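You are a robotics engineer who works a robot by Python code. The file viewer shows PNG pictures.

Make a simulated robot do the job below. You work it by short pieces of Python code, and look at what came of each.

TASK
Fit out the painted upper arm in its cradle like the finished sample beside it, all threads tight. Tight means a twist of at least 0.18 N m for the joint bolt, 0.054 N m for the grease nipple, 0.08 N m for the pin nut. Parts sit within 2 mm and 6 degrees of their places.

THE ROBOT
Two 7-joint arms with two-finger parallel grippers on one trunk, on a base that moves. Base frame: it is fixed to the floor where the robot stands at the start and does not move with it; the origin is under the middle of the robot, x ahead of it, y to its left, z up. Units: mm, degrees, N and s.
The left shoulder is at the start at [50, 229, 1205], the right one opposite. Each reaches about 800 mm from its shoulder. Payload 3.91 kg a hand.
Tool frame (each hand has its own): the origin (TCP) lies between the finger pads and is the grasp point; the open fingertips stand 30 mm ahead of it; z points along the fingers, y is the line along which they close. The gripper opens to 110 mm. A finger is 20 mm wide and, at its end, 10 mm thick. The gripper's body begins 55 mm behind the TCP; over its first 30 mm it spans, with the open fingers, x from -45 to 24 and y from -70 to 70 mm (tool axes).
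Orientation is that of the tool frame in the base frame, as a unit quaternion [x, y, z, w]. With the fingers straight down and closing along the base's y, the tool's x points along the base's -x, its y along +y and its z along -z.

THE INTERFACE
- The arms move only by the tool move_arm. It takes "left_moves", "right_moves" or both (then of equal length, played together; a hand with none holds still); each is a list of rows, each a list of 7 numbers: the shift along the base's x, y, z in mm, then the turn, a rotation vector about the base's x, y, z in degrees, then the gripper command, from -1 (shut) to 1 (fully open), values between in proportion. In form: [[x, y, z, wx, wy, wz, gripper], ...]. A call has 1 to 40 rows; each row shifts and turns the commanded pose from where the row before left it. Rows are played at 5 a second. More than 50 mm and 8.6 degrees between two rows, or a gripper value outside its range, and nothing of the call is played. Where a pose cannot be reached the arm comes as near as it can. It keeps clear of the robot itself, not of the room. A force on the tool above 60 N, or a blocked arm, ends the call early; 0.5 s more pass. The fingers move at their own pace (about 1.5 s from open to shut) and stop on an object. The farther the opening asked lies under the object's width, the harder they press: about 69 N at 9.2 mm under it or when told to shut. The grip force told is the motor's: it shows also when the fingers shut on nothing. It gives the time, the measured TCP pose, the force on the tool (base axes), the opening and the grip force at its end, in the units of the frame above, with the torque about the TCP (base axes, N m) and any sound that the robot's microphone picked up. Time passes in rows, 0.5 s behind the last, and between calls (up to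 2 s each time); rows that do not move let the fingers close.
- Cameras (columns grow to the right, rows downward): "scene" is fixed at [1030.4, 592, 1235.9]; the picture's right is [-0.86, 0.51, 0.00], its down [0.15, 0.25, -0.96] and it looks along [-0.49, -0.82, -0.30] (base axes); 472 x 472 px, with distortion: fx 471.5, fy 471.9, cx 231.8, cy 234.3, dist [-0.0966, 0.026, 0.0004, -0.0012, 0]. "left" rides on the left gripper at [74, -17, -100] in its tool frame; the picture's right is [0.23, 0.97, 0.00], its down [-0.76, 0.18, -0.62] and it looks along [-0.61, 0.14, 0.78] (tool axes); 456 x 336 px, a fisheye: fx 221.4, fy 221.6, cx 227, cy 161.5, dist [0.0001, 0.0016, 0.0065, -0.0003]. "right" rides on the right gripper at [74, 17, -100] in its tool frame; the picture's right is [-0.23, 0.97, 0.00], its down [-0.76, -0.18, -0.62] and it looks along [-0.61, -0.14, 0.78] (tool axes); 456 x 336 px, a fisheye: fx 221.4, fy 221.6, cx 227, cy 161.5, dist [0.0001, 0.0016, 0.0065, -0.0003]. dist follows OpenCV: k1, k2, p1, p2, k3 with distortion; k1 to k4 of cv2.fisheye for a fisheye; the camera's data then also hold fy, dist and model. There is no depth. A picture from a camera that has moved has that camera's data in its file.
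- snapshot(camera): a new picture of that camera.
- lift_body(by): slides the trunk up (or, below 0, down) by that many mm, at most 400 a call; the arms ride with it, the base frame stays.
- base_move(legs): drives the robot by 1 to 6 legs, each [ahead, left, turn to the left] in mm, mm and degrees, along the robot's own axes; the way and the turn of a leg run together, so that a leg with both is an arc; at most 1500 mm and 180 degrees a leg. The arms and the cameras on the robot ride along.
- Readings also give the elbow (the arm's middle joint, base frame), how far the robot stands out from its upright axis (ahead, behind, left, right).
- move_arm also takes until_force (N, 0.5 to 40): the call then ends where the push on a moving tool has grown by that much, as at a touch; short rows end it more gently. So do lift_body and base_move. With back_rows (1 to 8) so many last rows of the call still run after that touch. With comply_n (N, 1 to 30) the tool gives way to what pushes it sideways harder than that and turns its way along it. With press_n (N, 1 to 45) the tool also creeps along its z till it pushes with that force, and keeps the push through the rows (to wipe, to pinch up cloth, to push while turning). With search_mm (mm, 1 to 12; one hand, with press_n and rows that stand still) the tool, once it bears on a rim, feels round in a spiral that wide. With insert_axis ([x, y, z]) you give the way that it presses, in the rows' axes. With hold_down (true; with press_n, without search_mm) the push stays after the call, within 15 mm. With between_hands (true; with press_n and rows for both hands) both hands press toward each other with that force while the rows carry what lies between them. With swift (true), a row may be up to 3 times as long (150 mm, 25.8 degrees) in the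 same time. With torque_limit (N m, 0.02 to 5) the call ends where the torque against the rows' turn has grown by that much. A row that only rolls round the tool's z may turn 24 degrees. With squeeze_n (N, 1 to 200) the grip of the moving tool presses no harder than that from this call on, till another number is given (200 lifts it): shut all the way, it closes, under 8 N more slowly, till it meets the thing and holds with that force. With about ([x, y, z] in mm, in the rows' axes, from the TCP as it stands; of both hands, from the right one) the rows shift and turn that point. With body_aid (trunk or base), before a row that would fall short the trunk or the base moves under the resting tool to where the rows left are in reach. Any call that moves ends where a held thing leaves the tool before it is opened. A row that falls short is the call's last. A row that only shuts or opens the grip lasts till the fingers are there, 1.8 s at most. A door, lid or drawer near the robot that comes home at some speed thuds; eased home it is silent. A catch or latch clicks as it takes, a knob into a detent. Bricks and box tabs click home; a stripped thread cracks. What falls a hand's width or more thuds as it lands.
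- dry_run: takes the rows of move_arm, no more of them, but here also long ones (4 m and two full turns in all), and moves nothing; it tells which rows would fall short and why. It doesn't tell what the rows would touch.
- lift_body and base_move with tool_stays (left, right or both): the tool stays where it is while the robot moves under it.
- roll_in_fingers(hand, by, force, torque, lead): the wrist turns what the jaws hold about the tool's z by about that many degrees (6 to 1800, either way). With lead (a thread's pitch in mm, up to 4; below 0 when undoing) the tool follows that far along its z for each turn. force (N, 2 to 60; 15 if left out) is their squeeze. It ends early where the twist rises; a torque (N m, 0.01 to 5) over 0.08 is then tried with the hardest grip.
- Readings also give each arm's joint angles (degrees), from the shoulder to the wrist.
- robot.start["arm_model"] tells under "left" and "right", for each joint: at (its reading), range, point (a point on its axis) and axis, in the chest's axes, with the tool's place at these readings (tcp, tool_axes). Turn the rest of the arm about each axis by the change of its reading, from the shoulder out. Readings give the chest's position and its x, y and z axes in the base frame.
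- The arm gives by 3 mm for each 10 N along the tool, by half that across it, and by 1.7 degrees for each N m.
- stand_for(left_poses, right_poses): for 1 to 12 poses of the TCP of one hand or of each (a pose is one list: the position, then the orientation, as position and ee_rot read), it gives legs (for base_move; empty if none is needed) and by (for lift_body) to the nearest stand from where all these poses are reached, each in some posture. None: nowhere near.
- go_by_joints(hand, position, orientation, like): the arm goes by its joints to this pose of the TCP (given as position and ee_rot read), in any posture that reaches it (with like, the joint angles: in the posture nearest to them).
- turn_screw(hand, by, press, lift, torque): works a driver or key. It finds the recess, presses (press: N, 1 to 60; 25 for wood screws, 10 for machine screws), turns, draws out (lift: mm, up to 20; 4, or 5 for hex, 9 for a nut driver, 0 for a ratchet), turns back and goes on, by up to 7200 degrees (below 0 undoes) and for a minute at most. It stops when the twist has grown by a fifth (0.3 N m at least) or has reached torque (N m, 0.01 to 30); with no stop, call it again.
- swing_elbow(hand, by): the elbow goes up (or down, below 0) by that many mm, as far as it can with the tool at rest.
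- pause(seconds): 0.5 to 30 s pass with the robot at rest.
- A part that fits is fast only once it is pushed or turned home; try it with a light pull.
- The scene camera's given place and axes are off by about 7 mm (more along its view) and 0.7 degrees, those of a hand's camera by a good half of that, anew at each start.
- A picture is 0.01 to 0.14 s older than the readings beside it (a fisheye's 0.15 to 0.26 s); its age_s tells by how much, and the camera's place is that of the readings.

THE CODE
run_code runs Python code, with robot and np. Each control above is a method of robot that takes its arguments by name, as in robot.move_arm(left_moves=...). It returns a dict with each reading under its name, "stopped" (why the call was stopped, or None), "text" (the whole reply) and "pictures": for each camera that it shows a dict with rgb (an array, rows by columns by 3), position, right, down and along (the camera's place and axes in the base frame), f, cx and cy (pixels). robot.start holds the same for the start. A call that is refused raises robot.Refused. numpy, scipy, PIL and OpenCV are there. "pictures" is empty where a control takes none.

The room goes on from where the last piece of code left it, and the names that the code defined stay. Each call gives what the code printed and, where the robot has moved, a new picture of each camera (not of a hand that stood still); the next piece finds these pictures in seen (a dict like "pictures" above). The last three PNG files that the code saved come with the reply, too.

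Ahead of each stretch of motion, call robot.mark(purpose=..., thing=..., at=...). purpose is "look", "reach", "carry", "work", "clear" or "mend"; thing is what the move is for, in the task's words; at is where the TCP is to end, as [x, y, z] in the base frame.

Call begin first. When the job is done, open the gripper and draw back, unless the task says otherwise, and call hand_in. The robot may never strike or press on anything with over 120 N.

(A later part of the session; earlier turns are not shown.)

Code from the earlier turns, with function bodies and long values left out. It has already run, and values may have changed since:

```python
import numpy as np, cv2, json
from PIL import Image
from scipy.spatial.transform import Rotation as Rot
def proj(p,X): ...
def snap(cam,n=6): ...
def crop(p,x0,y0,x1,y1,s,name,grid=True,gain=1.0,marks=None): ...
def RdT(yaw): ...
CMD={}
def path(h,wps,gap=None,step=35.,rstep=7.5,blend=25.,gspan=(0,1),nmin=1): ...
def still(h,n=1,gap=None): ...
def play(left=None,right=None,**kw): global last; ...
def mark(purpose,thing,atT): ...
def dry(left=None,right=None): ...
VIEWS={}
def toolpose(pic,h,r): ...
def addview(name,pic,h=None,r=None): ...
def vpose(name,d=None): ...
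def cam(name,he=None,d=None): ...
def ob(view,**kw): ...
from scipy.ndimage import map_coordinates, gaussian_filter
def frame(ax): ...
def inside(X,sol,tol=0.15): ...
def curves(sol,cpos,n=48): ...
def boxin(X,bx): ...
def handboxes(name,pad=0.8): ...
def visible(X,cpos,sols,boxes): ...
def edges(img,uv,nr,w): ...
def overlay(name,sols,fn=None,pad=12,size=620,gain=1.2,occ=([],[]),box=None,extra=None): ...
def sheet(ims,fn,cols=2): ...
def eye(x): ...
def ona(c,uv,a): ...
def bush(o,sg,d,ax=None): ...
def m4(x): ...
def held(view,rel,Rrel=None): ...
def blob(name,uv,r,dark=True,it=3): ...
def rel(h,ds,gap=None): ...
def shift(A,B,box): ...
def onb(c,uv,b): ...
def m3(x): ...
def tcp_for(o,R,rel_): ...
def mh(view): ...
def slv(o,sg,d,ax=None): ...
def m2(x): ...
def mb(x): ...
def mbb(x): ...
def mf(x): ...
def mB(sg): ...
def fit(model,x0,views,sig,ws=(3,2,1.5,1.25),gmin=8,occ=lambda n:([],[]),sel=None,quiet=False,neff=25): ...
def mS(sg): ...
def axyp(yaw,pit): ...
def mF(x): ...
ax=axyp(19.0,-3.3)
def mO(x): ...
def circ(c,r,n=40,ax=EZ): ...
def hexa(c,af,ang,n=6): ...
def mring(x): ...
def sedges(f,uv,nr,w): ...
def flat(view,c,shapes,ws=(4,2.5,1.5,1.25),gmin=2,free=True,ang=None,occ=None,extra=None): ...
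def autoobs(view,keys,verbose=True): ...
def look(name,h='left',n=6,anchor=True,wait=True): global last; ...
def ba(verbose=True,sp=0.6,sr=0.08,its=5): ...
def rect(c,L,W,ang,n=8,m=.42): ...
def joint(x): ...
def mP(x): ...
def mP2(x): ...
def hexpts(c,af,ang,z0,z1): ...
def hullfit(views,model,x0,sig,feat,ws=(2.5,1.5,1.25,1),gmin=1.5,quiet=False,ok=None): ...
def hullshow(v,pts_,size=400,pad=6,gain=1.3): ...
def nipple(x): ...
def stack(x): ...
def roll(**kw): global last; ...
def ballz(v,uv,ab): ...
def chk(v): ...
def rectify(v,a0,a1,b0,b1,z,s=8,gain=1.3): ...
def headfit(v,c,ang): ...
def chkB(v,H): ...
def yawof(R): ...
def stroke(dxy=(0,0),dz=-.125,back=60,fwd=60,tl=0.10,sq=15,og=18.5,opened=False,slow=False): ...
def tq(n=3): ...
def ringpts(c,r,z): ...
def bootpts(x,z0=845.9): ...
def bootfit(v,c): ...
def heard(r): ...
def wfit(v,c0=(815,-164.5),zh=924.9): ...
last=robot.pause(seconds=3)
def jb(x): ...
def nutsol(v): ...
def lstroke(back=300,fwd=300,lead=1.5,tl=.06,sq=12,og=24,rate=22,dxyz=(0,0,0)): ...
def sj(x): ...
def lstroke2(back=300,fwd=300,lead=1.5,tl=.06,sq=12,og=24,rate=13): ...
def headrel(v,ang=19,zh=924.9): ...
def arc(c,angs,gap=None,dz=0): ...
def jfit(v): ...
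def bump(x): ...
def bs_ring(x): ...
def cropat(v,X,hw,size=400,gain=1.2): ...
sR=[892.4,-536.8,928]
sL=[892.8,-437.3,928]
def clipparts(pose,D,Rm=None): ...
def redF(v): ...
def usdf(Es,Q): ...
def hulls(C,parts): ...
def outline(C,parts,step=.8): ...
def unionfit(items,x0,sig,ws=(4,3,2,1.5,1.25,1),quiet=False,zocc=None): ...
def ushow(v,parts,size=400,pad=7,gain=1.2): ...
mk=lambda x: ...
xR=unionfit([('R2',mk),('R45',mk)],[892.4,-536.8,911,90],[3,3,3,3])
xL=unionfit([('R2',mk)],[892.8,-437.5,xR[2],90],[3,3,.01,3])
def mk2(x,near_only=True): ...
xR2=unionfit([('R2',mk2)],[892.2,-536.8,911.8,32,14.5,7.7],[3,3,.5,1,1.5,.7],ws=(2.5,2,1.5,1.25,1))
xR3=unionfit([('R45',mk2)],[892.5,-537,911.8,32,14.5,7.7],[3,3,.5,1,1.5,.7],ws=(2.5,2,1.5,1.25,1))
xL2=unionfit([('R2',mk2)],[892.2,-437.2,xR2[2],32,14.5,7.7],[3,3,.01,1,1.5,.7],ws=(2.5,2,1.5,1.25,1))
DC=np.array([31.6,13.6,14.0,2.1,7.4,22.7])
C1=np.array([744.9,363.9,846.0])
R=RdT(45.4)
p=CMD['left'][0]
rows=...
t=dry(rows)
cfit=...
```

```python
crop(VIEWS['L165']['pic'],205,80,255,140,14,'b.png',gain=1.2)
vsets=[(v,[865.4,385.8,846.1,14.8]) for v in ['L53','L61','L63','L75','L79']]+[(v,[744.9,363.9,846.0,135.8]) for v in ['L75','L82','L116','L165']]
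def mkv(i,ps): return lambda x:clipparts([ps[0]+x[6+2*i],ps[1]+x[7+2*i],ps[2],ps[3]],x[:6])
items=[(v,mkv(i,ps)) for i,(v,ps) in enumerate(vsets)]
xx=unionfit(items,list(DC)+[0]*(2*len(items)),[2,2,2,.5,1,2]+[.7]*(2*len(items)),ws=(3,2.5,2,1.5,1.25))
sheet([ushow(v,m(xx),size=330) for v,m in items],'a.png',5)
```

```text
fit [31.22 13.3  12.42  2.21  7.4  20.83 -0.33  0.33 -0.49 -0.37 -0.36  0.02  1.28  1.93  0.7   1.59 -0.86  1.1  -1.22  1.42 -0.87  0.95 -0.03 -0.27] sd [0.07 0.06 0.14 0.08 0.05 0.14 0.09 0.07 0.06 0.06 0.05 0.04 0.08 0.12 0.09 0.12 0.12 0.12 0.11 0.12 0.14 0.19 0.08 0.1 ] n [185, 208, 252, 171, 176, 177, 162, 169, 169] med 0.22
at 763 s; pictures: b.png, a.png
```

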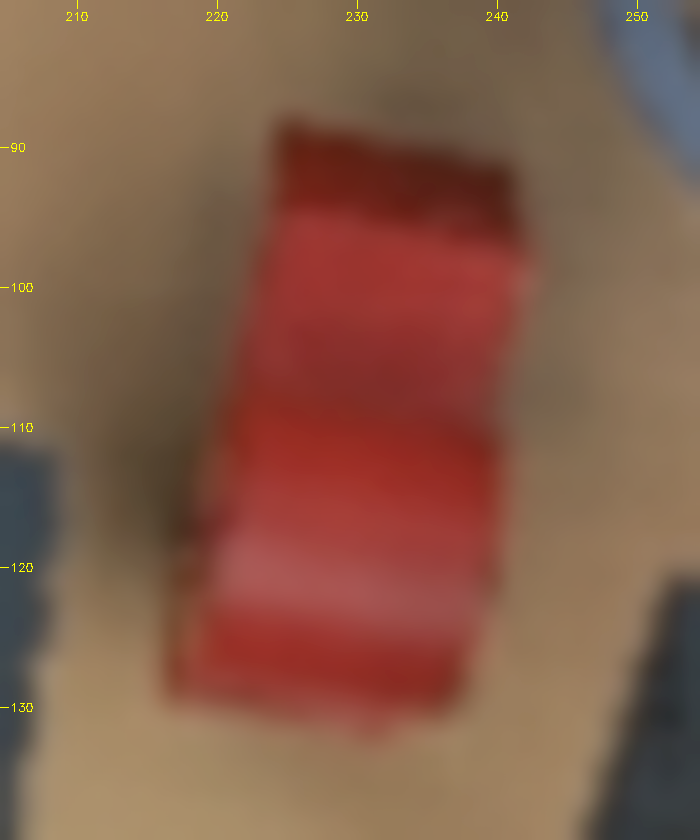

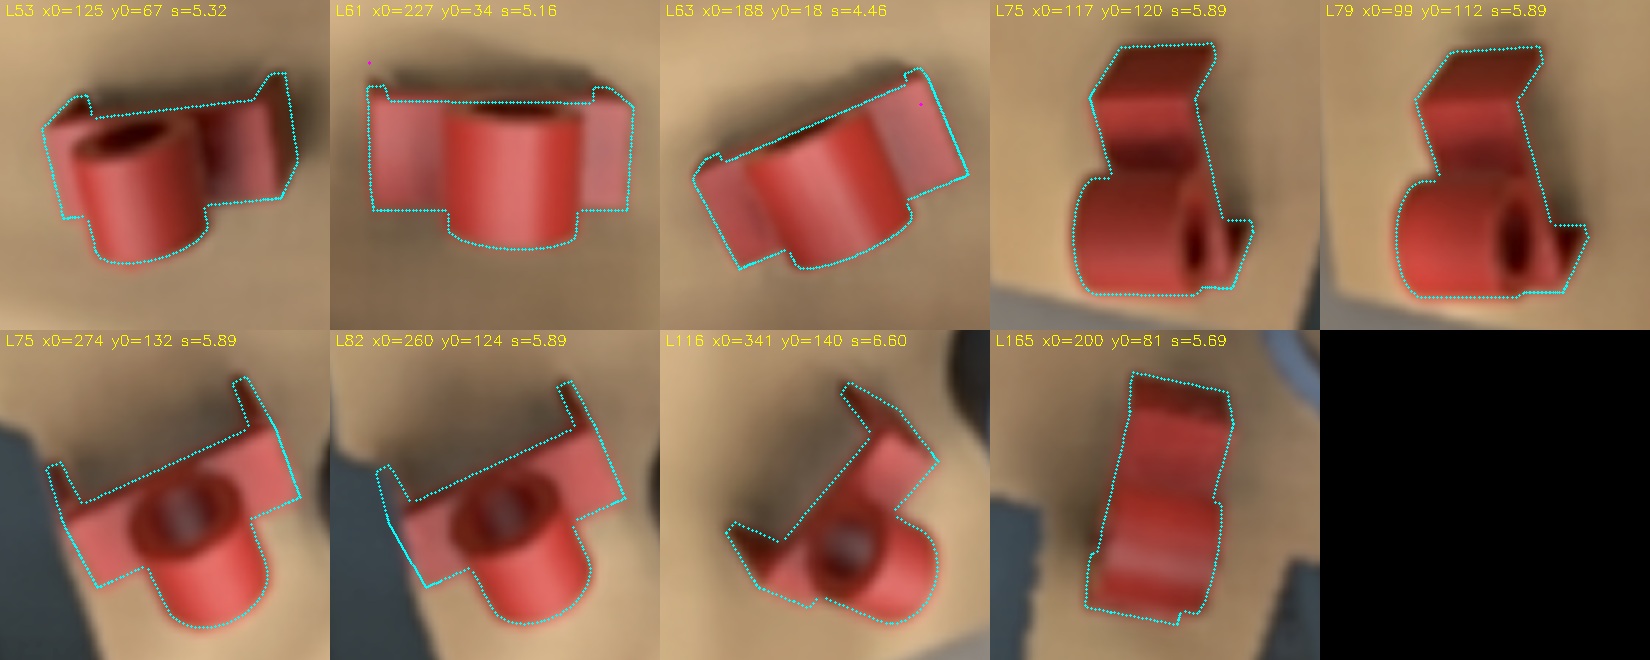

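```python
DC=np.array([31.3,13.4,12.5,2.2,7.4,20.9])
xc,rl=cfit('L165',[744.9,363.6,846.6,135.8])
d=xc[:3]+[0,0,41.9]-CMD['left'][0];print(d)
w=np.degrees(Rot.from_matrix(RdT(xc[3]-90)@CMD['left'][1].T).as_rotvec())
r=play(rel('left',[(d[0]*.85,d[1]*.85,d[2]*.6,*w),(0,0,d[2]*.3),(0,0,d[2]*.1+.5)]))
look('L166');xc,rl=cfit('L166',xc)
if abs(rl[0])<2.5 and abs(rl[1])<2.5 and 40.3<rl[2]<44:
    r=play(still('left',1,gap=0),squeeze_n=45)
    look('L167',wait=False);xc,relC=cfit('L167',xc)
```

```text
fit [744.54 363.15 846.6  136.01] sd [0.09 0.1  0.01 0.34] n [154] med 0.26
rel [ 0.98  0.9  63.2 ] heading vs closing axis 0.2
[ -1.62  -0.3  -21.3 ]
t 764.0 stopped: None
  left T [743.6 361.7 890.1] yaw 45.9 z [ 0.    0.01 -1.  ] F [-0.2 -0.2  0.6] M [-0.024, -0.021, -0.02] gap 27.7 grip 0.1 q [68.3, 82.4, -89.1, 90.7, -93.6, 69.3, -115.9]
  > left joints allow a turn about the tool's z of: [50.0, -280.0]
  cmd [744.78 363.19 889.  ] meas-cmd [[-1.2, -1.5, 1.1], [-1.8, -1.9, 0.5]] drot [ 0.29 -0.22 -0.16]
L166 pose [743.77 361.97 890.23] vs cmd [-1.01 -1.22  1.23] [ 0.18 -0.31 -0.16] F [ 0.3 -0.5  0.7]
fit [743.87 363.21 846.6  136.12] sd [0.08 0.09 0.01 0.39] n [146] med 0.20
rel [-0.7   0.86 43.63] heading vs closing axis 0.3
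t 765.7 stopped: None
  left T [743.5 361.8 890.3] yaw 45.9 z [ 0.01  0.   -1.  ] F [ 0.6 -0.9  0.3] M [0.043, -0.026, 0.0] gap 13.6 grip 42.6 q [68.3, 82.5, -89.1, 90.7, -93.6, 69.3, -115.9]
  > left joints allow a turn about the tool's z of: [50.0, -280.0]
  cmd [743.77 361.97 890.23] meas-cmd [[-0.2, -0.2, 0.1], [-1.0, 0.2, -0.6]] drot [0.01 0.03 0.  ]
L167 pose [743.57 362.35 890.36] vs cmd [-0.2   0.38  0.13] [0.02 0.03 0.04] F [ 0.6 -0.9  0.3]
fit [744.75 363.95 846.6  135.78] sd [0.27 0.28 0.01 1.43] n [57] med 0.12
rel [-1.71  0.31 43.77] heading vs closing axis -0.1
at 766 s; pictures: scene, left, a.png
```

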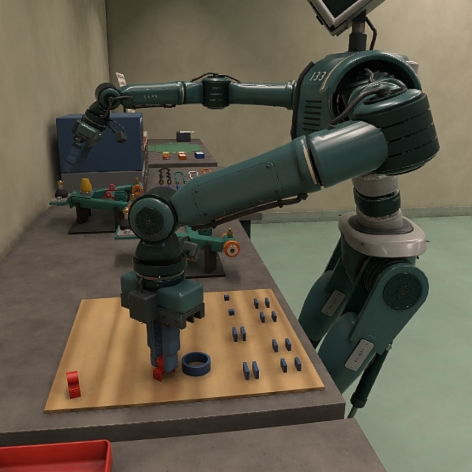

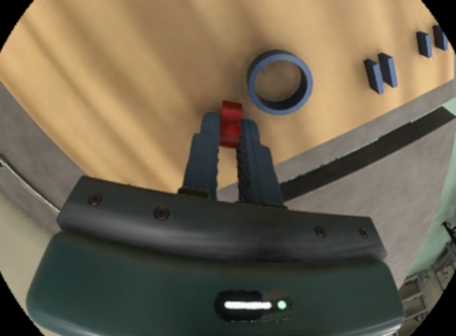

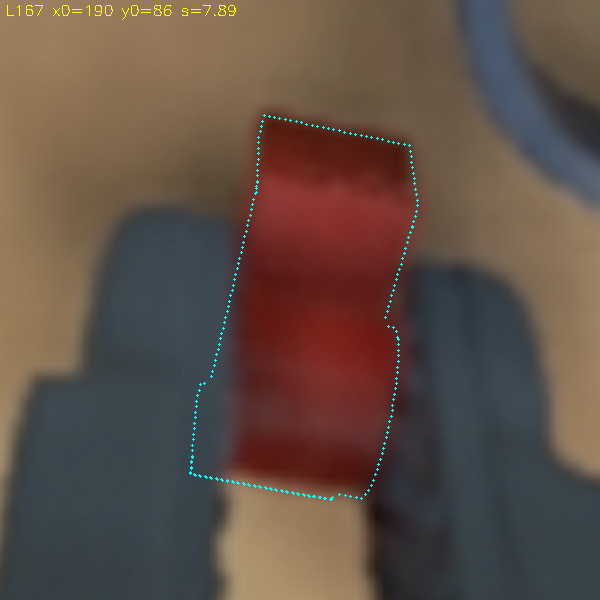

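```python
relC=np.array([-1.2,.1,43.7]);R=RdT(0)
TC=np.array([673.8,-178.2,911.3+1.5]);tp=tcp_for(TC,R,relC);print(tp)
p=CMD['left'][0]
rows=path('left',[(p+[0,0,30],None),((705,110,992),RdT(22)),((tp[0]+1,tp[1]+10,992),R),((tp[0],tp[1],974),R)],step=34,blend=16)
t=dry(rows)
if 'every row' in t:
    mark('carry','first clip onto the cross member',tp)
    play(rows)
    look('L168')
    xc,rl=cfit('L168',list(held('L168',relC))+[90])
    Image.fromarray(cv2.resize(VIEWS['L168']['pic']['rgb'],None,fx=2.6,fy=2.6,interpolation=cv2.INTER_CUBIC)).save('b.png')
    p=snap('scene',10);addview('S168',p);u=proj(cam('S168'),xc[:3])[0].astype(int);crop(p,u[0]-25,u[1]-28,u[0]+25,u[1]+18,16,'c.png',gain=1.3)
```

```text
[ 672.6 -178.3  956.5]
19 rows; every row is in reach
t 769.9 stopped: None
  left T [ 673.7 -178.9  975. ] yaw -0.2 z [-0. -0. -1.] F [ 0.7  1.2 -0.4] M [0.005, 0.013, 0.02] gap 13.5 grip 42.6 q [82.7, 10.0, -89.9, 94.3, -97.2, 89.3, -86.7]
  > left joints allow a turn about the tool's z of: [80.0, -260.0]
  cmd [ 672.6 -178.3  974. ] meas-cmd [[1.1, -0.6, 1.0], [0.6, -0.0, 1.8]] drot [-0.13  0.09 -0.17]
L168 pose [ 673.77 -178.19  975.04] vs cmd [1.17 0.11 1.04] [-0.1   0.08 -0.17] F [ 0.2 -0.1 -0.2]
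fit [ 674.5  -178.7   931.33   88.62] sd [0.11 0.34 0.01 1.35] n [42] med 0.10
rel [-0.79 -0.43 43.7 ] heading vs closing axis -1.2
at 770 s; pictures: scene, left, a.png, b.png, c.png
```

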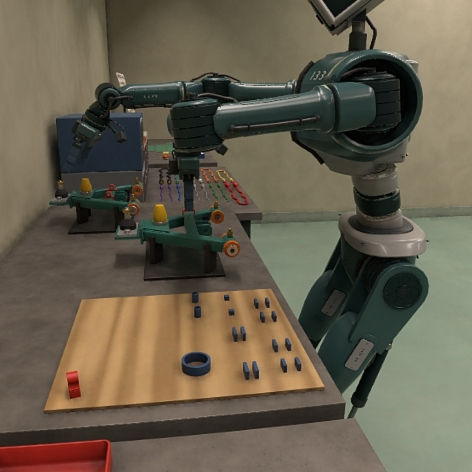

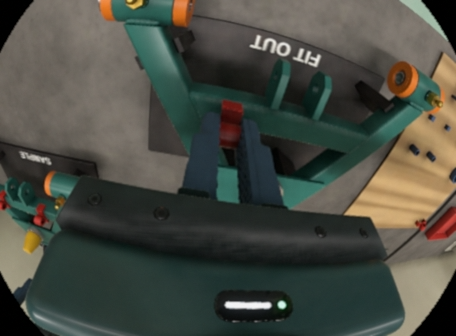

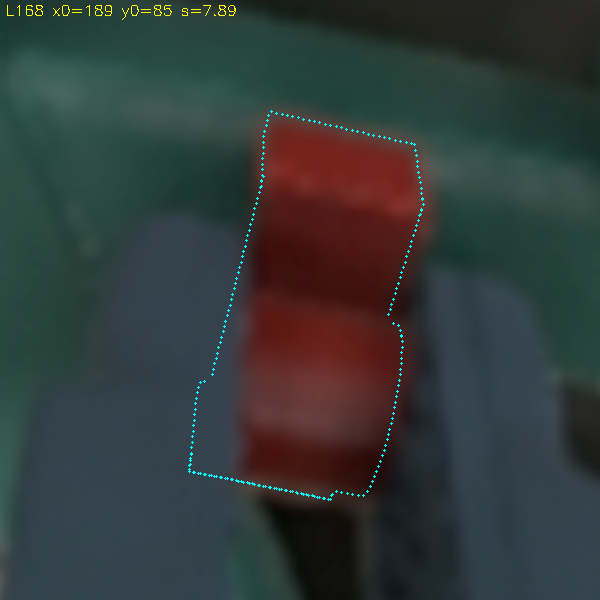

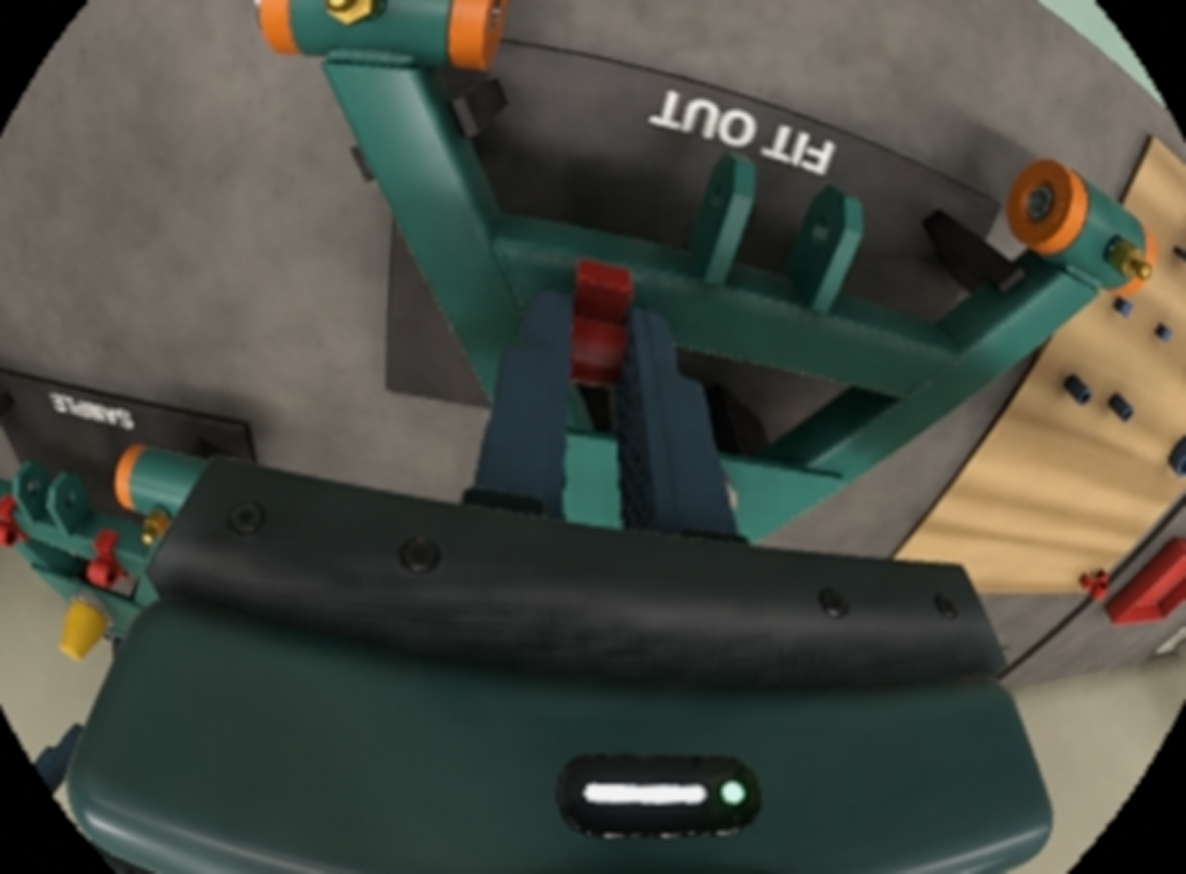

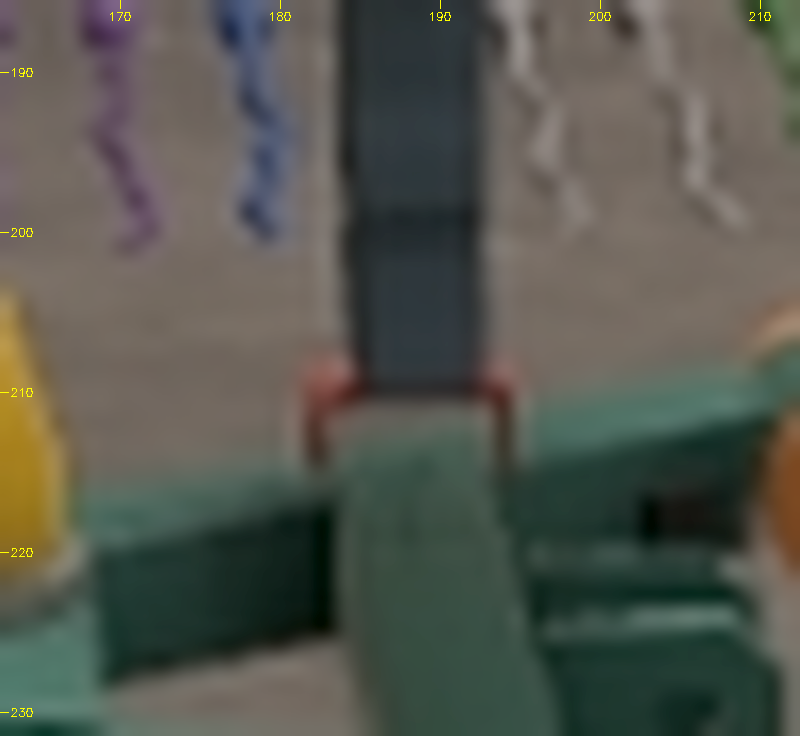

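```python
def tabs_z():
    out=[]
    for v in ['L45','L157','L164','L168']:
        out.append(rectify(v,620,700,-200,-90,919.5,s=5,gain=1.5)[:550,:400])
    return out
sheet(tabs_z(),'a.png',4)
def prof(v,X0,dirn,along,n=9,span=4,rng=np.arange(-22,22,.25),f=lambda im:im.mean(2)):
    C=cam(v);im=f(C['rgb'].astype(float));P=[]
    for s in np.linspace(-span,span,n):
        X=np.array(X0)+np.outer(rng,dirn)+s*np.array(along);uv=proj(C,X);P.append(map_coordinates(im,[uv[:,1],uv[:,0]],order=3))
    return rng,np.mean(P,0)
import matplotlib;matplotlib.use('Agg');import matplotlib.pyplot as plt
fig,ax=plt.subplots(2,1,figsize=(10,8))
green=lambda im:im[...,1]-im[...,0]
for v in ['L45','L157','L164','L168']:
    t,p=prof(v,[651,-128.2,919.5],[0,1,0],[1,0,0],rng=np.arange(-32,32,.25));ax[0].plot(t,p,label=v)
    t,p=prof(v,[674,-150,923.5],[1,0,0],[0,1,0]);ax[1].plot(t,p,label=v)
for a in ax: a.grid();a.legend()
plt.savefig('b.png')
```

```text
Traceback (most recent call last):
  File "code218", line 12, in <module>
    import matplotlib;matplotlib.use('Agg');import matplotlib.pyplot as plt
    ^^^^^^^^^^^^^^^^^
ModuleNotFoundError: No module named 'matplotlib'
at 770 s; pictures: a.png
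```

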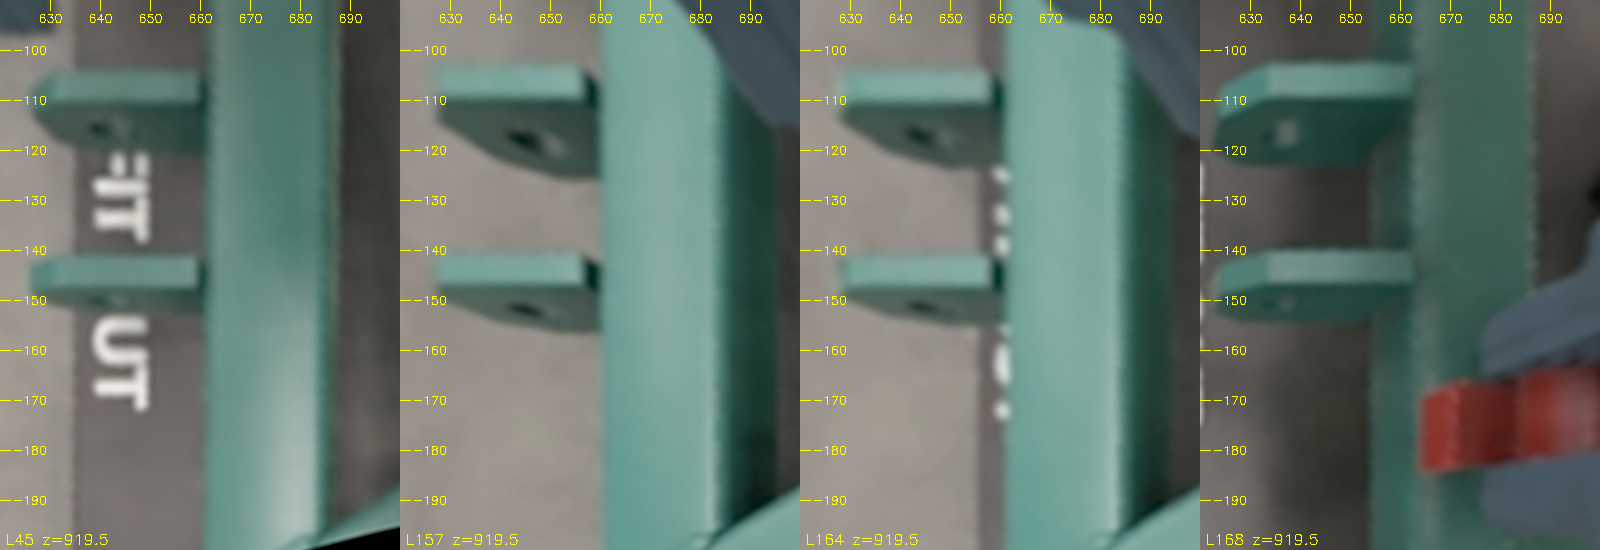

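```python
def prof(v,X0,dirn,along,n=9,span=4,rng=np.arange(-22,22,.1),f=lambda im:im.mean(2)):
    C=cam(v);im=f(C['rgb'].astype(float));P=[]
    for s in np.linspace(-span,span,n):
        X=np.array(X0)+np.outer(rng,dirn)+s*np.array(along);uv=proj(C,X);P.append(map_coordinates(im,[uv[:,1],uv[:,0]],order=3))
    return rng,np.mean(P,0)
def edge(t,p,t0,sgn,w=2.5):
    g=sgn*np.gradient(p,t);m=np.abs(t-t0)<w;gg=np.clip(g[m]-.5*g[m].max(),0,None);return (t[m]*gg).sum()/gg.sum()
def lugs(v,z=925.5,a=647):
    t,p=prof(v,[a,-128.2,z],[0,1,0],[1,0,0],span=6,rng=np.arange(-32,32,.1),f=lambda im:im[...,1])
    e=[edge(t,p,t0,s,3) for t0,s in((-21,1),(-15,-1),(15,1),(21,-1))];return np.round(e,2),round(-128.2+np.mean(e),2)
green=lambda im:im[...,1]-im[...,0]
for v in ['L45','L157','L164','L168']: print(v,cam(v)['position'].round(0),lugs(v))
for v in ['L45','L157','L164','L168']:
    t,p=prof(v,[674,-158 if v!='L168' else -128,923.5],[1,0,0],[0,1,0],f=green,rng=np.arange(-22,22,1.));print(v,dict(zip((t+674).astype(int).tolist(),p.round().astype(int).tolist())))
# scene view: legs and member
C=cam('S168');cx=held('L168',np.array([-.9,0,43.7]));print('clip',cx)
t,p=prof('S168',[674,-178.2,cx[2]+5],[1,0,0],[0,0,1],span=2,rng=np.arange(-25,25,.1),f=lambda im:im[...,0]-1.25*im[...,1])
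for t0 in(-14.5,14.5):
    m=np.abs(t-t0)<5;gg=np.clip(p[m]-(p[m].max()+p[m].min())/2,0,None);print('leg',674+(t[m]*gg).sum()/gg.sum())
for b in (-165,-150,-100,-85):
    t,p=prof('S168',[674,b,923.5],[1,0,0],[0,1,0],span=6,rng=np.arange(-25,25,.1),f=lambda im:im.mean(2));print('member',b,674+edge(t,p,-12.5,1,4),674+edge(t,p,12.5,-1,4))
```

```text
L45 [ 698. -187. 1100.] (array([-20.25, -14.53,  15.58,  21.3 ]), np.float64(-127.68))
L157 [ 763. -202. 1058.] (array([-20.77, -15.48,  14.9 ,  20.53]), np.float64(-128.41))
L164 [ 762. -201. 1088.] (array([-20.71, -15.4 ,  14.82,  20.4 ]), np.float64(-128.42))
L168 [ 599. -195. 1077.] (array([-20.04, -13.97,  15.72,  22.04]), np.float64(-127.26))
L45 {652: -2, 653: -2, 654: -2, 655: -2, 656: -2, 657: -2, 658: -3, 659: -2, 660: 0, 661: 9, 662: 25, 663: 38, 664: 42, 665: 42, 666: 41, 667: 41, 668: 41, 669: 40, 670: 40, 671: 39, 672: 39, 673: 37, 674: 36, 675: 35, 676: 34, 677: 33, 678: 32, 679: 31, 680: 31, 681: 31, 682: 32, 683: 34, 684: 38, 685: 37, 686: 28, 687: 16, 688: 6, 689: 0, 690: -1, 691: -1, 692: -1, 693: -1, 694: -1, 695: 0}
L157 {652: 2, 653: 3, 654: 4, 655: 5, 656: 5, 657: 5, 658: 4, 659: 3, 660: 4, 661: 5, 662: 12, 663: 26, 664: 42, 665: 51, 666: 54, 667: 53, 668: 52, 669: 51, 670: 49, 671: 47, 672: 46, 673: 45, 674: 44, 675: 43, 676: 43, 677: 43, 678: 44, 679: 44, 680: 45, 681: 45, 682: 45, 683: 44, 684: 44, 685: 44, 686: 44, 687: 40, 688: 34, 689: 27, 690: 24, 691: 22, 692: 21, 693: 20, 694: 20, 695: 20}
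L164 {652: 0, 653: 0, 654: 1, 655: 1, 656: 1, 657: 1, 658: 1, 659: 1, 660: 1, 661: 2, 662: 8, 663: 19, 664: 34, 665: 46, 666: 52, 667: 52, 668: 51, 669: 50, 670: 49, 671: 48, 672: 47, 673: 46, 674: 46, 675: 46, 676: 46, 677: 47, 678: 47, 679: 47, 680: 47, 681: 46, 682: 45, 683: 44, 684: 43, 685: 44, 686: 45, 687: 42, 688: 35, 689: 29, 690: 25, 691: 22, 692: 21, 693: 20, 694: 19, 695: 14}
L168 {652: 4, 653: 7, 654: 10, 655: 12, 656: 14, 657: 16, 658: 18, 659: 21, 660: 24, 661: 25, 662: 25, 663: 24, 664: 25, 665: 25, 666: 26, 667: 27, 668: 28, 669: 28, 670: 28, 671: 28, 672: 28, 673: 28, 674: 28, 675: 28, 676: 28, 677: 28, 678: 28, 679: 28, 680: 27, 681: 26, 682: 25, 683: 20, 684: 12, 685: 5, 686: 1, 687: -1, 688: -1, 689: -1, 690: -1, 691: -1, 692: -1, 693: -1, 694: -1, 695: -1}
clip [ 674.6  -178.27  931.33]
leg 660.8588975746845
leg 688.9515664852494
member -165 661.6797512698494 687.1133623899163
member -150 661.7734793269017 687.9416059739574
member -100 662.1095411194965 683.3039112163013
member -85 661.4573511163425 682.7243126700885
at 770 s; pictures: none, as the robot has not moved
```

```python
r=play(rel('left',[(-.2,.7,-3)]+[(0,0,-2.5)]*7),until_force=4)
print(heard(r))
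look('L169');print('clip',held('L169',np.array([-.9,0,43.7])),'lugs',lugs('L169'))
p=snap('scene',8);addview('S169',p);crop(p,165,192,215,238,16,'b.png',gain=1.3)
crop(VIEWS['L169']['pic'],180,60,350,170,6,'a.png',gain=1.5)
```

```text
t 772.7 stopped: stopped in row 8 (left hand): the force on the tool changed by as much as was asked; the commanded pose now lies on the row's line, as far along as the tool got
  left T [ 673.3 -177.5  956.6] yaw -0.2 z [ 0.  0. -1.] F [-2.8  3.7 -0.5] M [0.076, -0.001, 0.03] gap 13.5 grip 41.4 q [81.1, 10.0, -91.5, 93.9, -99.0, 87.6, -86.7]
  > left joints allow a turn about the tool's z of: [80.0, -270.0]
  > heard: snap
  > stopped in row 8 (left hand): the force on the tool changed by as much as was asked; the commanded pose now lies on the row's line, as far along as the tool got
  cmd [ 673.57 -177.49  954.54] meas-cmd [[-0.3, 0.0, 2.1], [-1.0, 0.2, 2.4]] drot [ 0.   -0.   -0.17]
  re-anchored [ 672.92 -177.36  956.77]
['heard: snap']
L169 pose [ 672.81 -177.25  956.23] vs cmd [-0.11  0.11 -0.54] [-0.02  0.01 -0.16] F [-1.8  3.5  1.9]
clip [ 673.71 -177.26  912.53] lugs (array([-20.03, -13.99,  15.8 ,  22.13]), np.float64(-127.22))
at 773 s; pictures: scene, left, b.png, a.png
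```

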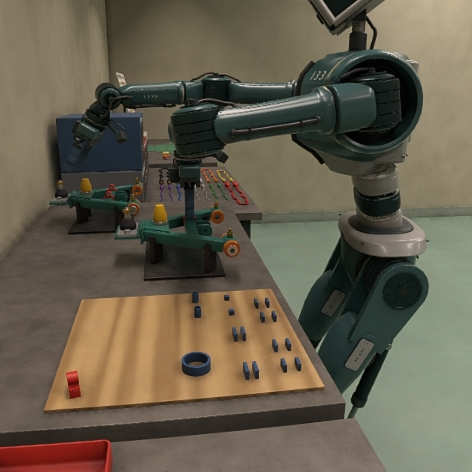

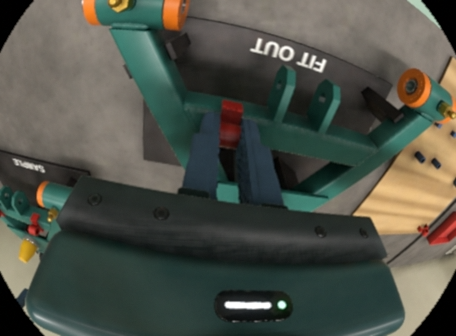

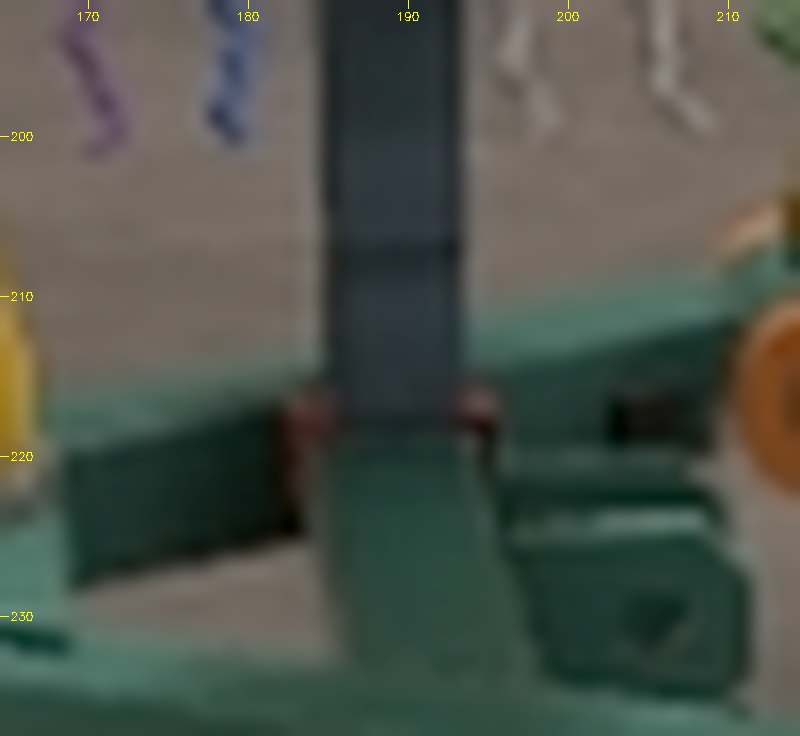

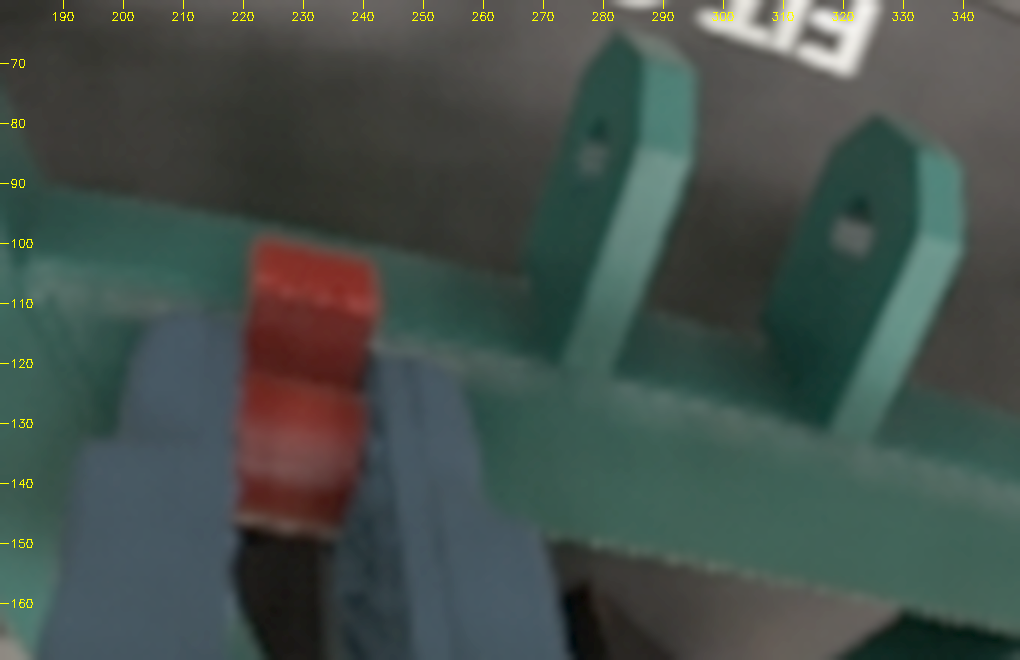

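```python
mark('work','check the first clip with a light pull',CMD['left'][0]+[0,0,.5])
r=play(rel('left',[(-.4,1.0,1.8),(0,0,0),(0,0,0)]));print(heard(r),r.get('left_mean force'))
look('L170',wait=False,anchor=False)
print(shift(VIEWS['L169']['pic'],VIEWS['L170']['pic'],(265,65,345,135)))
```

```text
t 773.9 stopped: None
  left T [ 673.2 -177.4  956.6] yaw -0.2 z [ 0. -0. -1.] F [-0.6 -0.4 -5.4] M [0.012, -0.082, -0.01] gap 13.5 grip 42.1 q [81.1, 10.1, -91.5, 94.2, -99.1, 87.6, -86.6]
  > left joints allow a turn about the tool's z of: [80.0, -270.0]
  cmd [ 672.41 -176.25  958.03] meas-cmd [[0.8, -1.1, -1.4], [-0.1, -1.0, -1.3]] drot [-0.11 -0.02 -0.17]
[] [-1.08, 0.43, -5.12]
L170 pose [ 672.7  -177.18  956.17] vs cmd [ 0.28 -0.93 -1.85] [-0.09 -0.03 -0.2 ] F [-0.6 -0.4 -5.4]
[0.09 0.03]
at 774 s; pictures: scene
```

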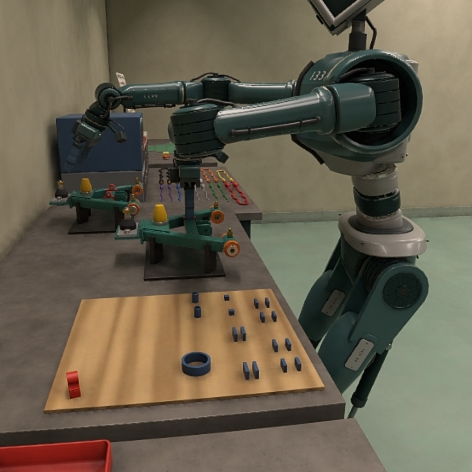

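```python
p=CMD['left'][0]
mark('clear','first clip',p+[0,0,20])
r0=play(still('left',1,gap=25)+rel('left',[(0,0,6),(0,0,13)],gap=25));print(heard(r0))
look('L171')
xc=unionfit([('L171',lambda x:clipparts(x,DC+[.8,.8,0,0,.3,0])[0:1]+clipparts(x,DC+[.8,.8,0,0,.3,0])[2:])],[673.7,-177.3,912.5,90],[3,3,.01,4],ws=(3,2,1.5,1.25,1));print(lugs('L171'))
Image.fromarray(ushow('L171',clipparts(xc,DC),size=600,pad=25,gain=1.4)).save('a.png')
p=snap('scene',8);addview('S171',p);crop(p,165,192,215,238,16,'b.png',gain=1.3)
if not any('pop' in l for l in heard(r0)):
    C2=np.array([865.2,385.8,846.6]);R=RdT(104.8);p=CMD['left'][0]
    rows=path('left',[(p+[0,0,14],None),((700,-20,992),RdT(28)),((860,370,945),R),((C2[0],C2[1],930),R),((C2[0],C2[1],910),R)],gap=28,gspan=(.3,.7),blend=12)
    t=dry(rows)
```

```text
t 775.6 stopped: None
  left T [ 672.4 -176.6  976.9] yaw -0.2 z [ 0. -0. -1.] F [0.3 0.  0.4] M [0.039, -0.016, -0.01] gap 24.8 grip 0.1 q [83.0, 10.4, -89.9, 94.8, -97.1, 89.3, -86.5]
  > left joints allow a turn about the tool's z of: [80.0, -260.0]
  cmd [ 672.41 -176.25  977.03] meas-cmd [[-0.0, -0.4, -0.1], [1.3, -0.2, 0.7]] drot [-0.11 -0.02 -0.17]
[]
L171 pose [ 673.56 -176.34  976.98] vs cmd [ 1.14 -0.09 -0.05] [-0.1  -0.09 -0.18] F [-0.5 -0.1  0.4]
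fit [ 674.07 -177.3   912.5    88.67] sd [0.11 0.09 0.01 0.51] n [124] med 0.25
(array([-19.99, -13.89,  15.85,  22.11]), np.float64(-127.18))
20 rows; every row is in reach
at 776 s; pictures: scene, left, a.png, b.png
```

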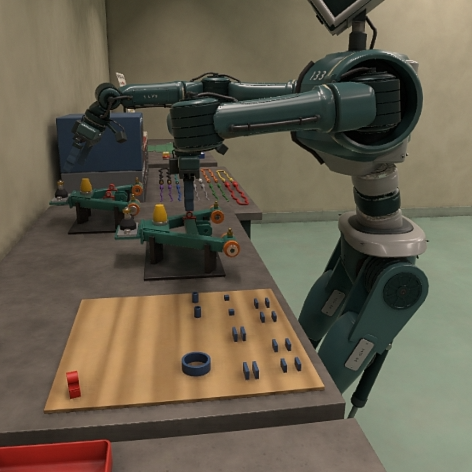

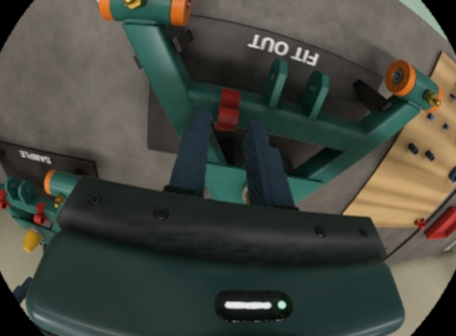

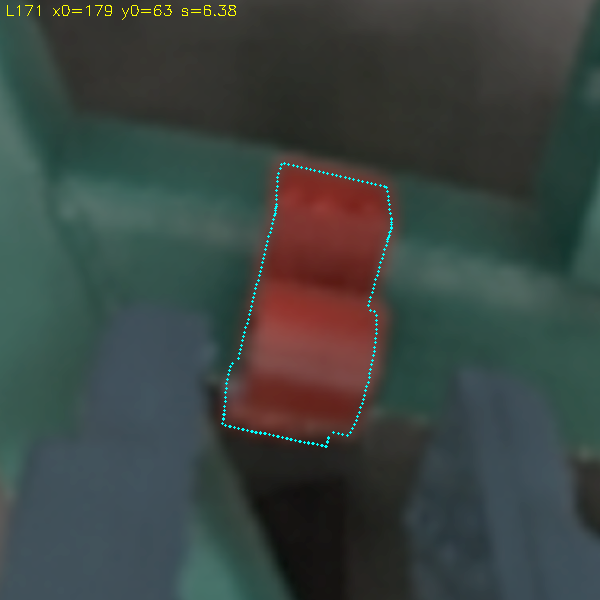

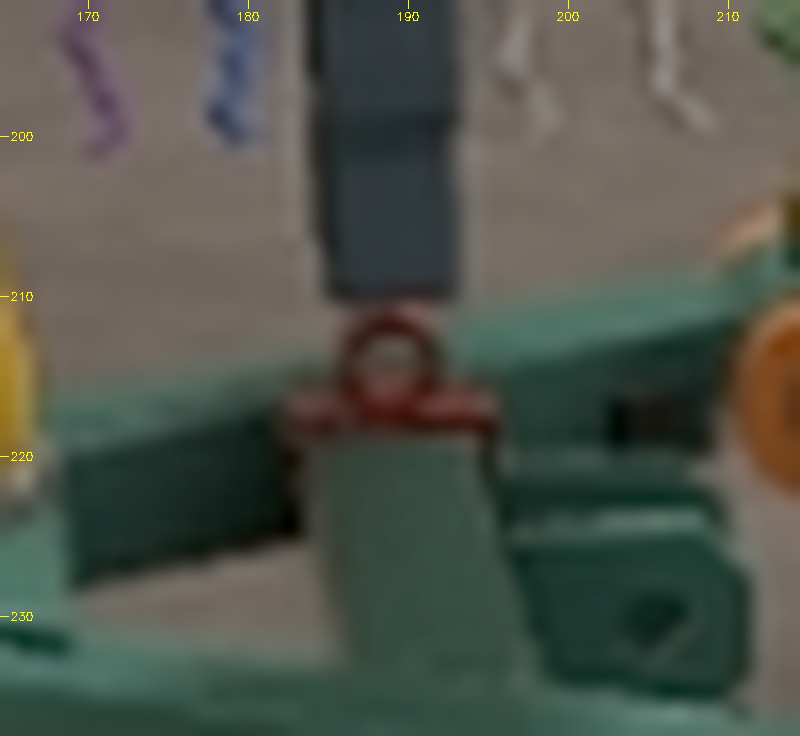

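```python
mark('reach','second clip',C2+[0,0,43])
play(rows)
look('L172')
xc,rl=cfit('L172',list(C2)+[194.8])
```

```text
t 780.5 stopped: None
  left T [864.  385.7 910.1] yaw 104.3 z [-0.   -0.01 -1.  ] F [ 1.1 -0.6 -0.4] M [0.002, 0.022, 0.02] gap 27.4 grip 0.1 q [72.4, 59.6, -82.6, 50.2, -91.5, 78.5, -76.2]
  > left joints allow a turn about the tool's z of: [90.0, -240.0]
  cmd [865.2 385.8 910. ] meas-cmd [[-1.2, -0.1, 0.1], [-1.3, 2.1, -0.5]] drot [-0.31  0.15 -0.47]
L172 pose [863.7  387.67 910.71] vs cmd [-1.5   1.87  0.71] [-0.26  0.06 -0.38] F [0.3 1.6 0.8]
fit [865.99 385.21 846.6  195.29] sd [0.07 0.1  0.01 0.35] n [139] med 0.13
rel [ 2.69 -1.75 64.12] heading vs closing axis 0.9
at 781 s; pictures: scene, left, a.png
```

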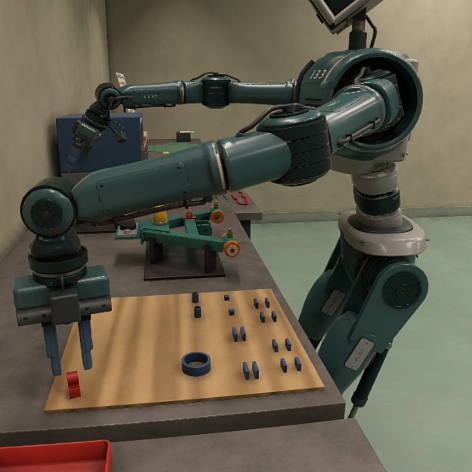

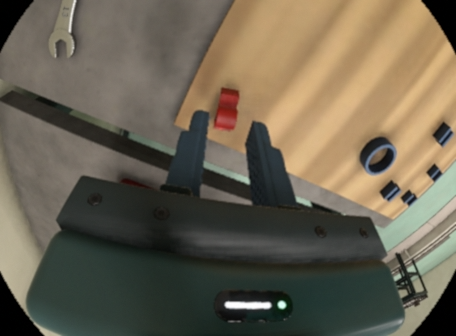

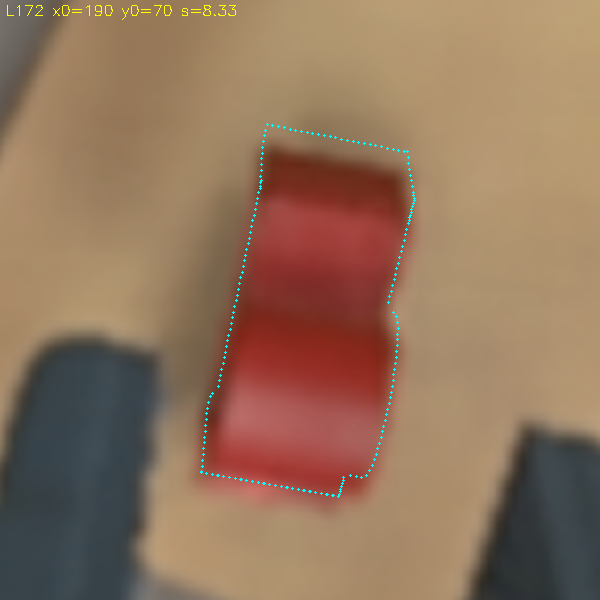

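```python
P_,R_=vpose('L172');x0=list(xc[:3]-1.7*R_[:,0])+[195]
def cfit(v,x0,sz=.01,ws=(1.5,1.25,1)):
    x=unionfit([(v,lambda x:clipparts(x,DC))],x0,[3,3,sz,4],ws=ws);P_,R_=vpose(v);rl=R_.T@(x[:3]-P_)
    print('rel',rl.round(2),'heading vs closing axis %.1f'%((x[3]-yawof(R_)-90+90)%180-90));cfit.im=ushow(v,clipparts(x,DC),size=450,pad=14);return x,rl
xc,rl=cfit('L172',x0);ims=[cfit.im]
d=xc[:3]+[0,0,42.8]-CMD['left'][0];print(d)
w=np.degrees(Rot.from_matrix(RdT(xc[3]-90)@CMD['left'][1].T).as_rotvec())
r=play(rel('left',[(d[0]*.8,d[1]*.8,d[2]*.6,*w),(0,0,d[2]*.3),(0,0,d[2]*.1)]))
look('L173');xc,rl=cfit('L173',xc,ws=(2.5,2,1.5,1.25));ims.append(cfit.im)
if abs(rl[0])<2.5 and abs(rl[1])<2.5 and 40.8<rl[2]<45:
    r=play(still('left',1,gap=0),squeeze_n=45)
    look('L174',wait=False);xc,relC2=cfit('L174',list(held('L174',np.array([rl[0],0,rl[2]])))+[xc[3]]);ims.append(cfit.im)
    print(shift(VIEWS['L167']['pic'],VIEWS['L174']['pic'],(222,98,243,150)))
sheet(ims,'a.png',3)
```

```text
fit [865.31 387.56 846.59 195.34] sd [0.07 0.12 0.01 0.33] n [138] med 0.13
rel [ 0.25 -1.68 64.12] heading vs closing axis 0.9
[  1.62  -0.11 -21.32]
t 781.8 stopped: None
  left T [867.  385.1 889.1] yaw 105.4 z [-0.  0. -1.] F [0.5 0.2 0.3] M [-0.011, -0.026, -0.01] gap 27.4 grip 0.0 q [71.6, 58.3, -83.6, 48.4, -91.2, 76.7, -75.6]
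  > left joints allow a turn about the tool's z of: [90.0, -240.0]
  cmd [864.99 387.58 889.39] meas-cmd [[2.0, -2.5, -0.3], [0.9, -1.6, 0.1]] drot [0.2  0.15 0.05]
L173 pose [866.25 386.35 889.61] vs cmd [ 1.26 -1.23  0.22] [0.25 0.04 0.06] F [ 0.1  0.1 -0.3]
fit [865.28 386.53 846.59 195.69] sd [0.06 0.08 0.01 0.3 ] n [202] med 0.22
rel [-0.24  0.91 43.02] heading vs closing axis 0.3
t 783.4 stopped: None
  left T [866.9 385.2 889.5] yaw 105.4 z [-0.  0. -1.] F [ 0.4  0.2 -0.3] M [-0.046, -0.019, -0.02] gap 13.8 grip 42.4 q [71.6, 58.3, -83.6, 48.4, -91.3, 76.7, -75.5]
  > left joints allow a turn about the tool's z of: [90.0, -240.0]
  cmd [866.25 386.35 889.61] meas-cmd [[0.7, -1.1, -0.1], [-0.4, -0.0, 0.0]] drot [ 0.01 -0.03 -0.01]
L174 pose [866.27 386.4  889.68] vs cmd [0.02 0.04 0.07] [ 0. -0.  0.] F [ 0.4  0.2 -0.3]
fit [866.17 387.37 846.66 195.26] sd [0.36 0.13 0.01 1.47] n [59] med 0.10
rel [-0.78 -0.14 43.02] heading vs closing axis -0.2
[ 0.09 -0.77]
at 783 s; pictures: scene, left, a.png
```

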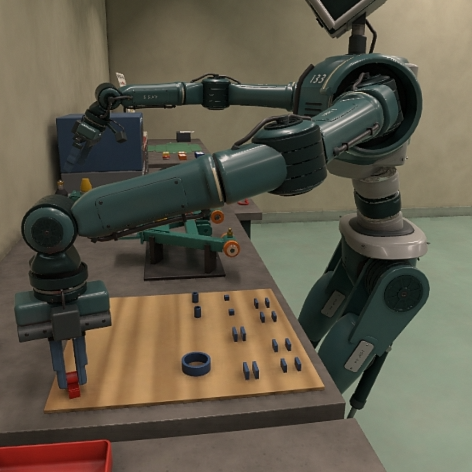

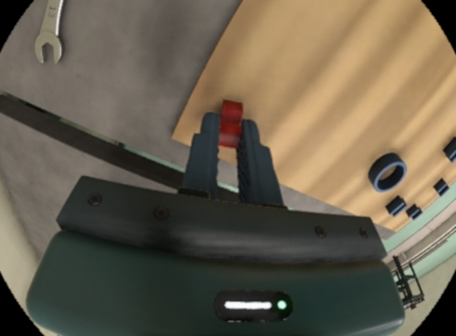

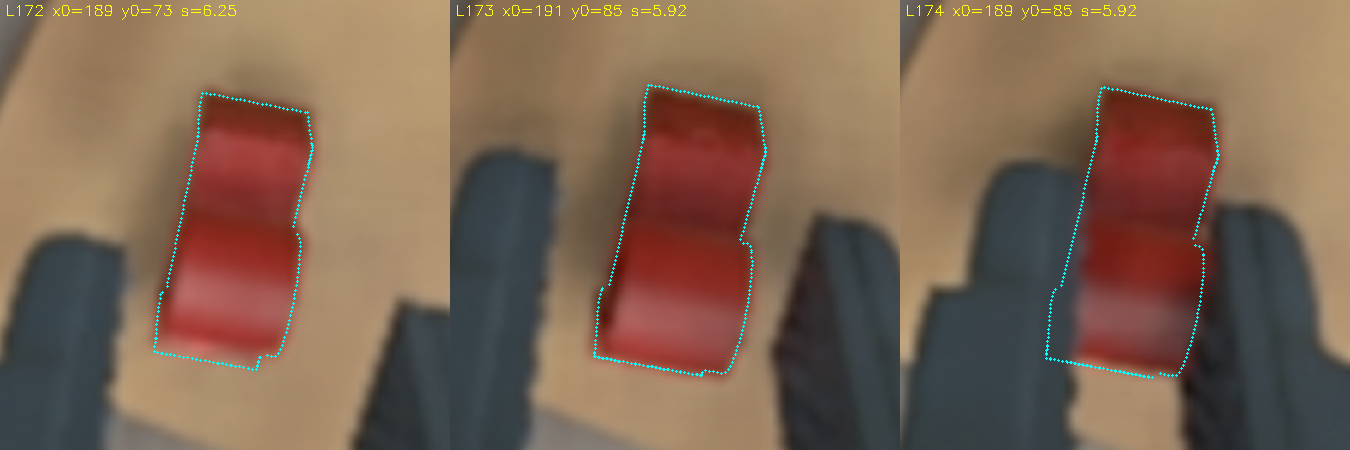

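```python
import inspect
relC2=np.array([-0.4,0,43.0])
R=RdT(0)
tp=tcp_for([674.0,-77.5,912.5],R,relC2);print(tp)
p=CMD['left'][0]
rows=path('left',[(p+[0,0,30],None),((705,130,992),RdT(22)),((tp[0]+1,tp[1]+10,992),R),((tp[0],tp[1],974),R)])
t=dry(rows)
if 'every row' in t:
    mark('carry','clip',[tp[0],tp[1],955.6])
    r=play(rows)
    look('L175')
    s=snap('scene',4);addview('S172',s,None,last) if False else None
```

```text
[673.6 -77.5 955.5]
20 rows; every row is in reach
t 787.8 stopped: None
  left T [674.  -80.4 975.3] yaw 0.1 z [-0. -0. -1.] F [-0.7  0.3 -0.5] M [-0.005, -0.013, -0.01] gap 13.8 grip 42.0 q [79.4, 28.3, -85.9, 110.4, -98.8, 92.3, -89.1]
  > left joints allow a turn about the tool's z of: [80.0, -260.0]
  cmd [673.6 -77.5 974. ] meas-cmd [[0.4, -2.9, 1.3], [-0.1, -1.9, 0.7]] drot [-0.13  0.09  0.05]
L175 pose [674.29 -79.65 975.2 ] vs cmd [ 0.69 -2.15  1.2 ] [-0.13  0.18 -0.  ] F [ 0.4 -0.2  0. ]
at 788 s; pictures: scene, left
```

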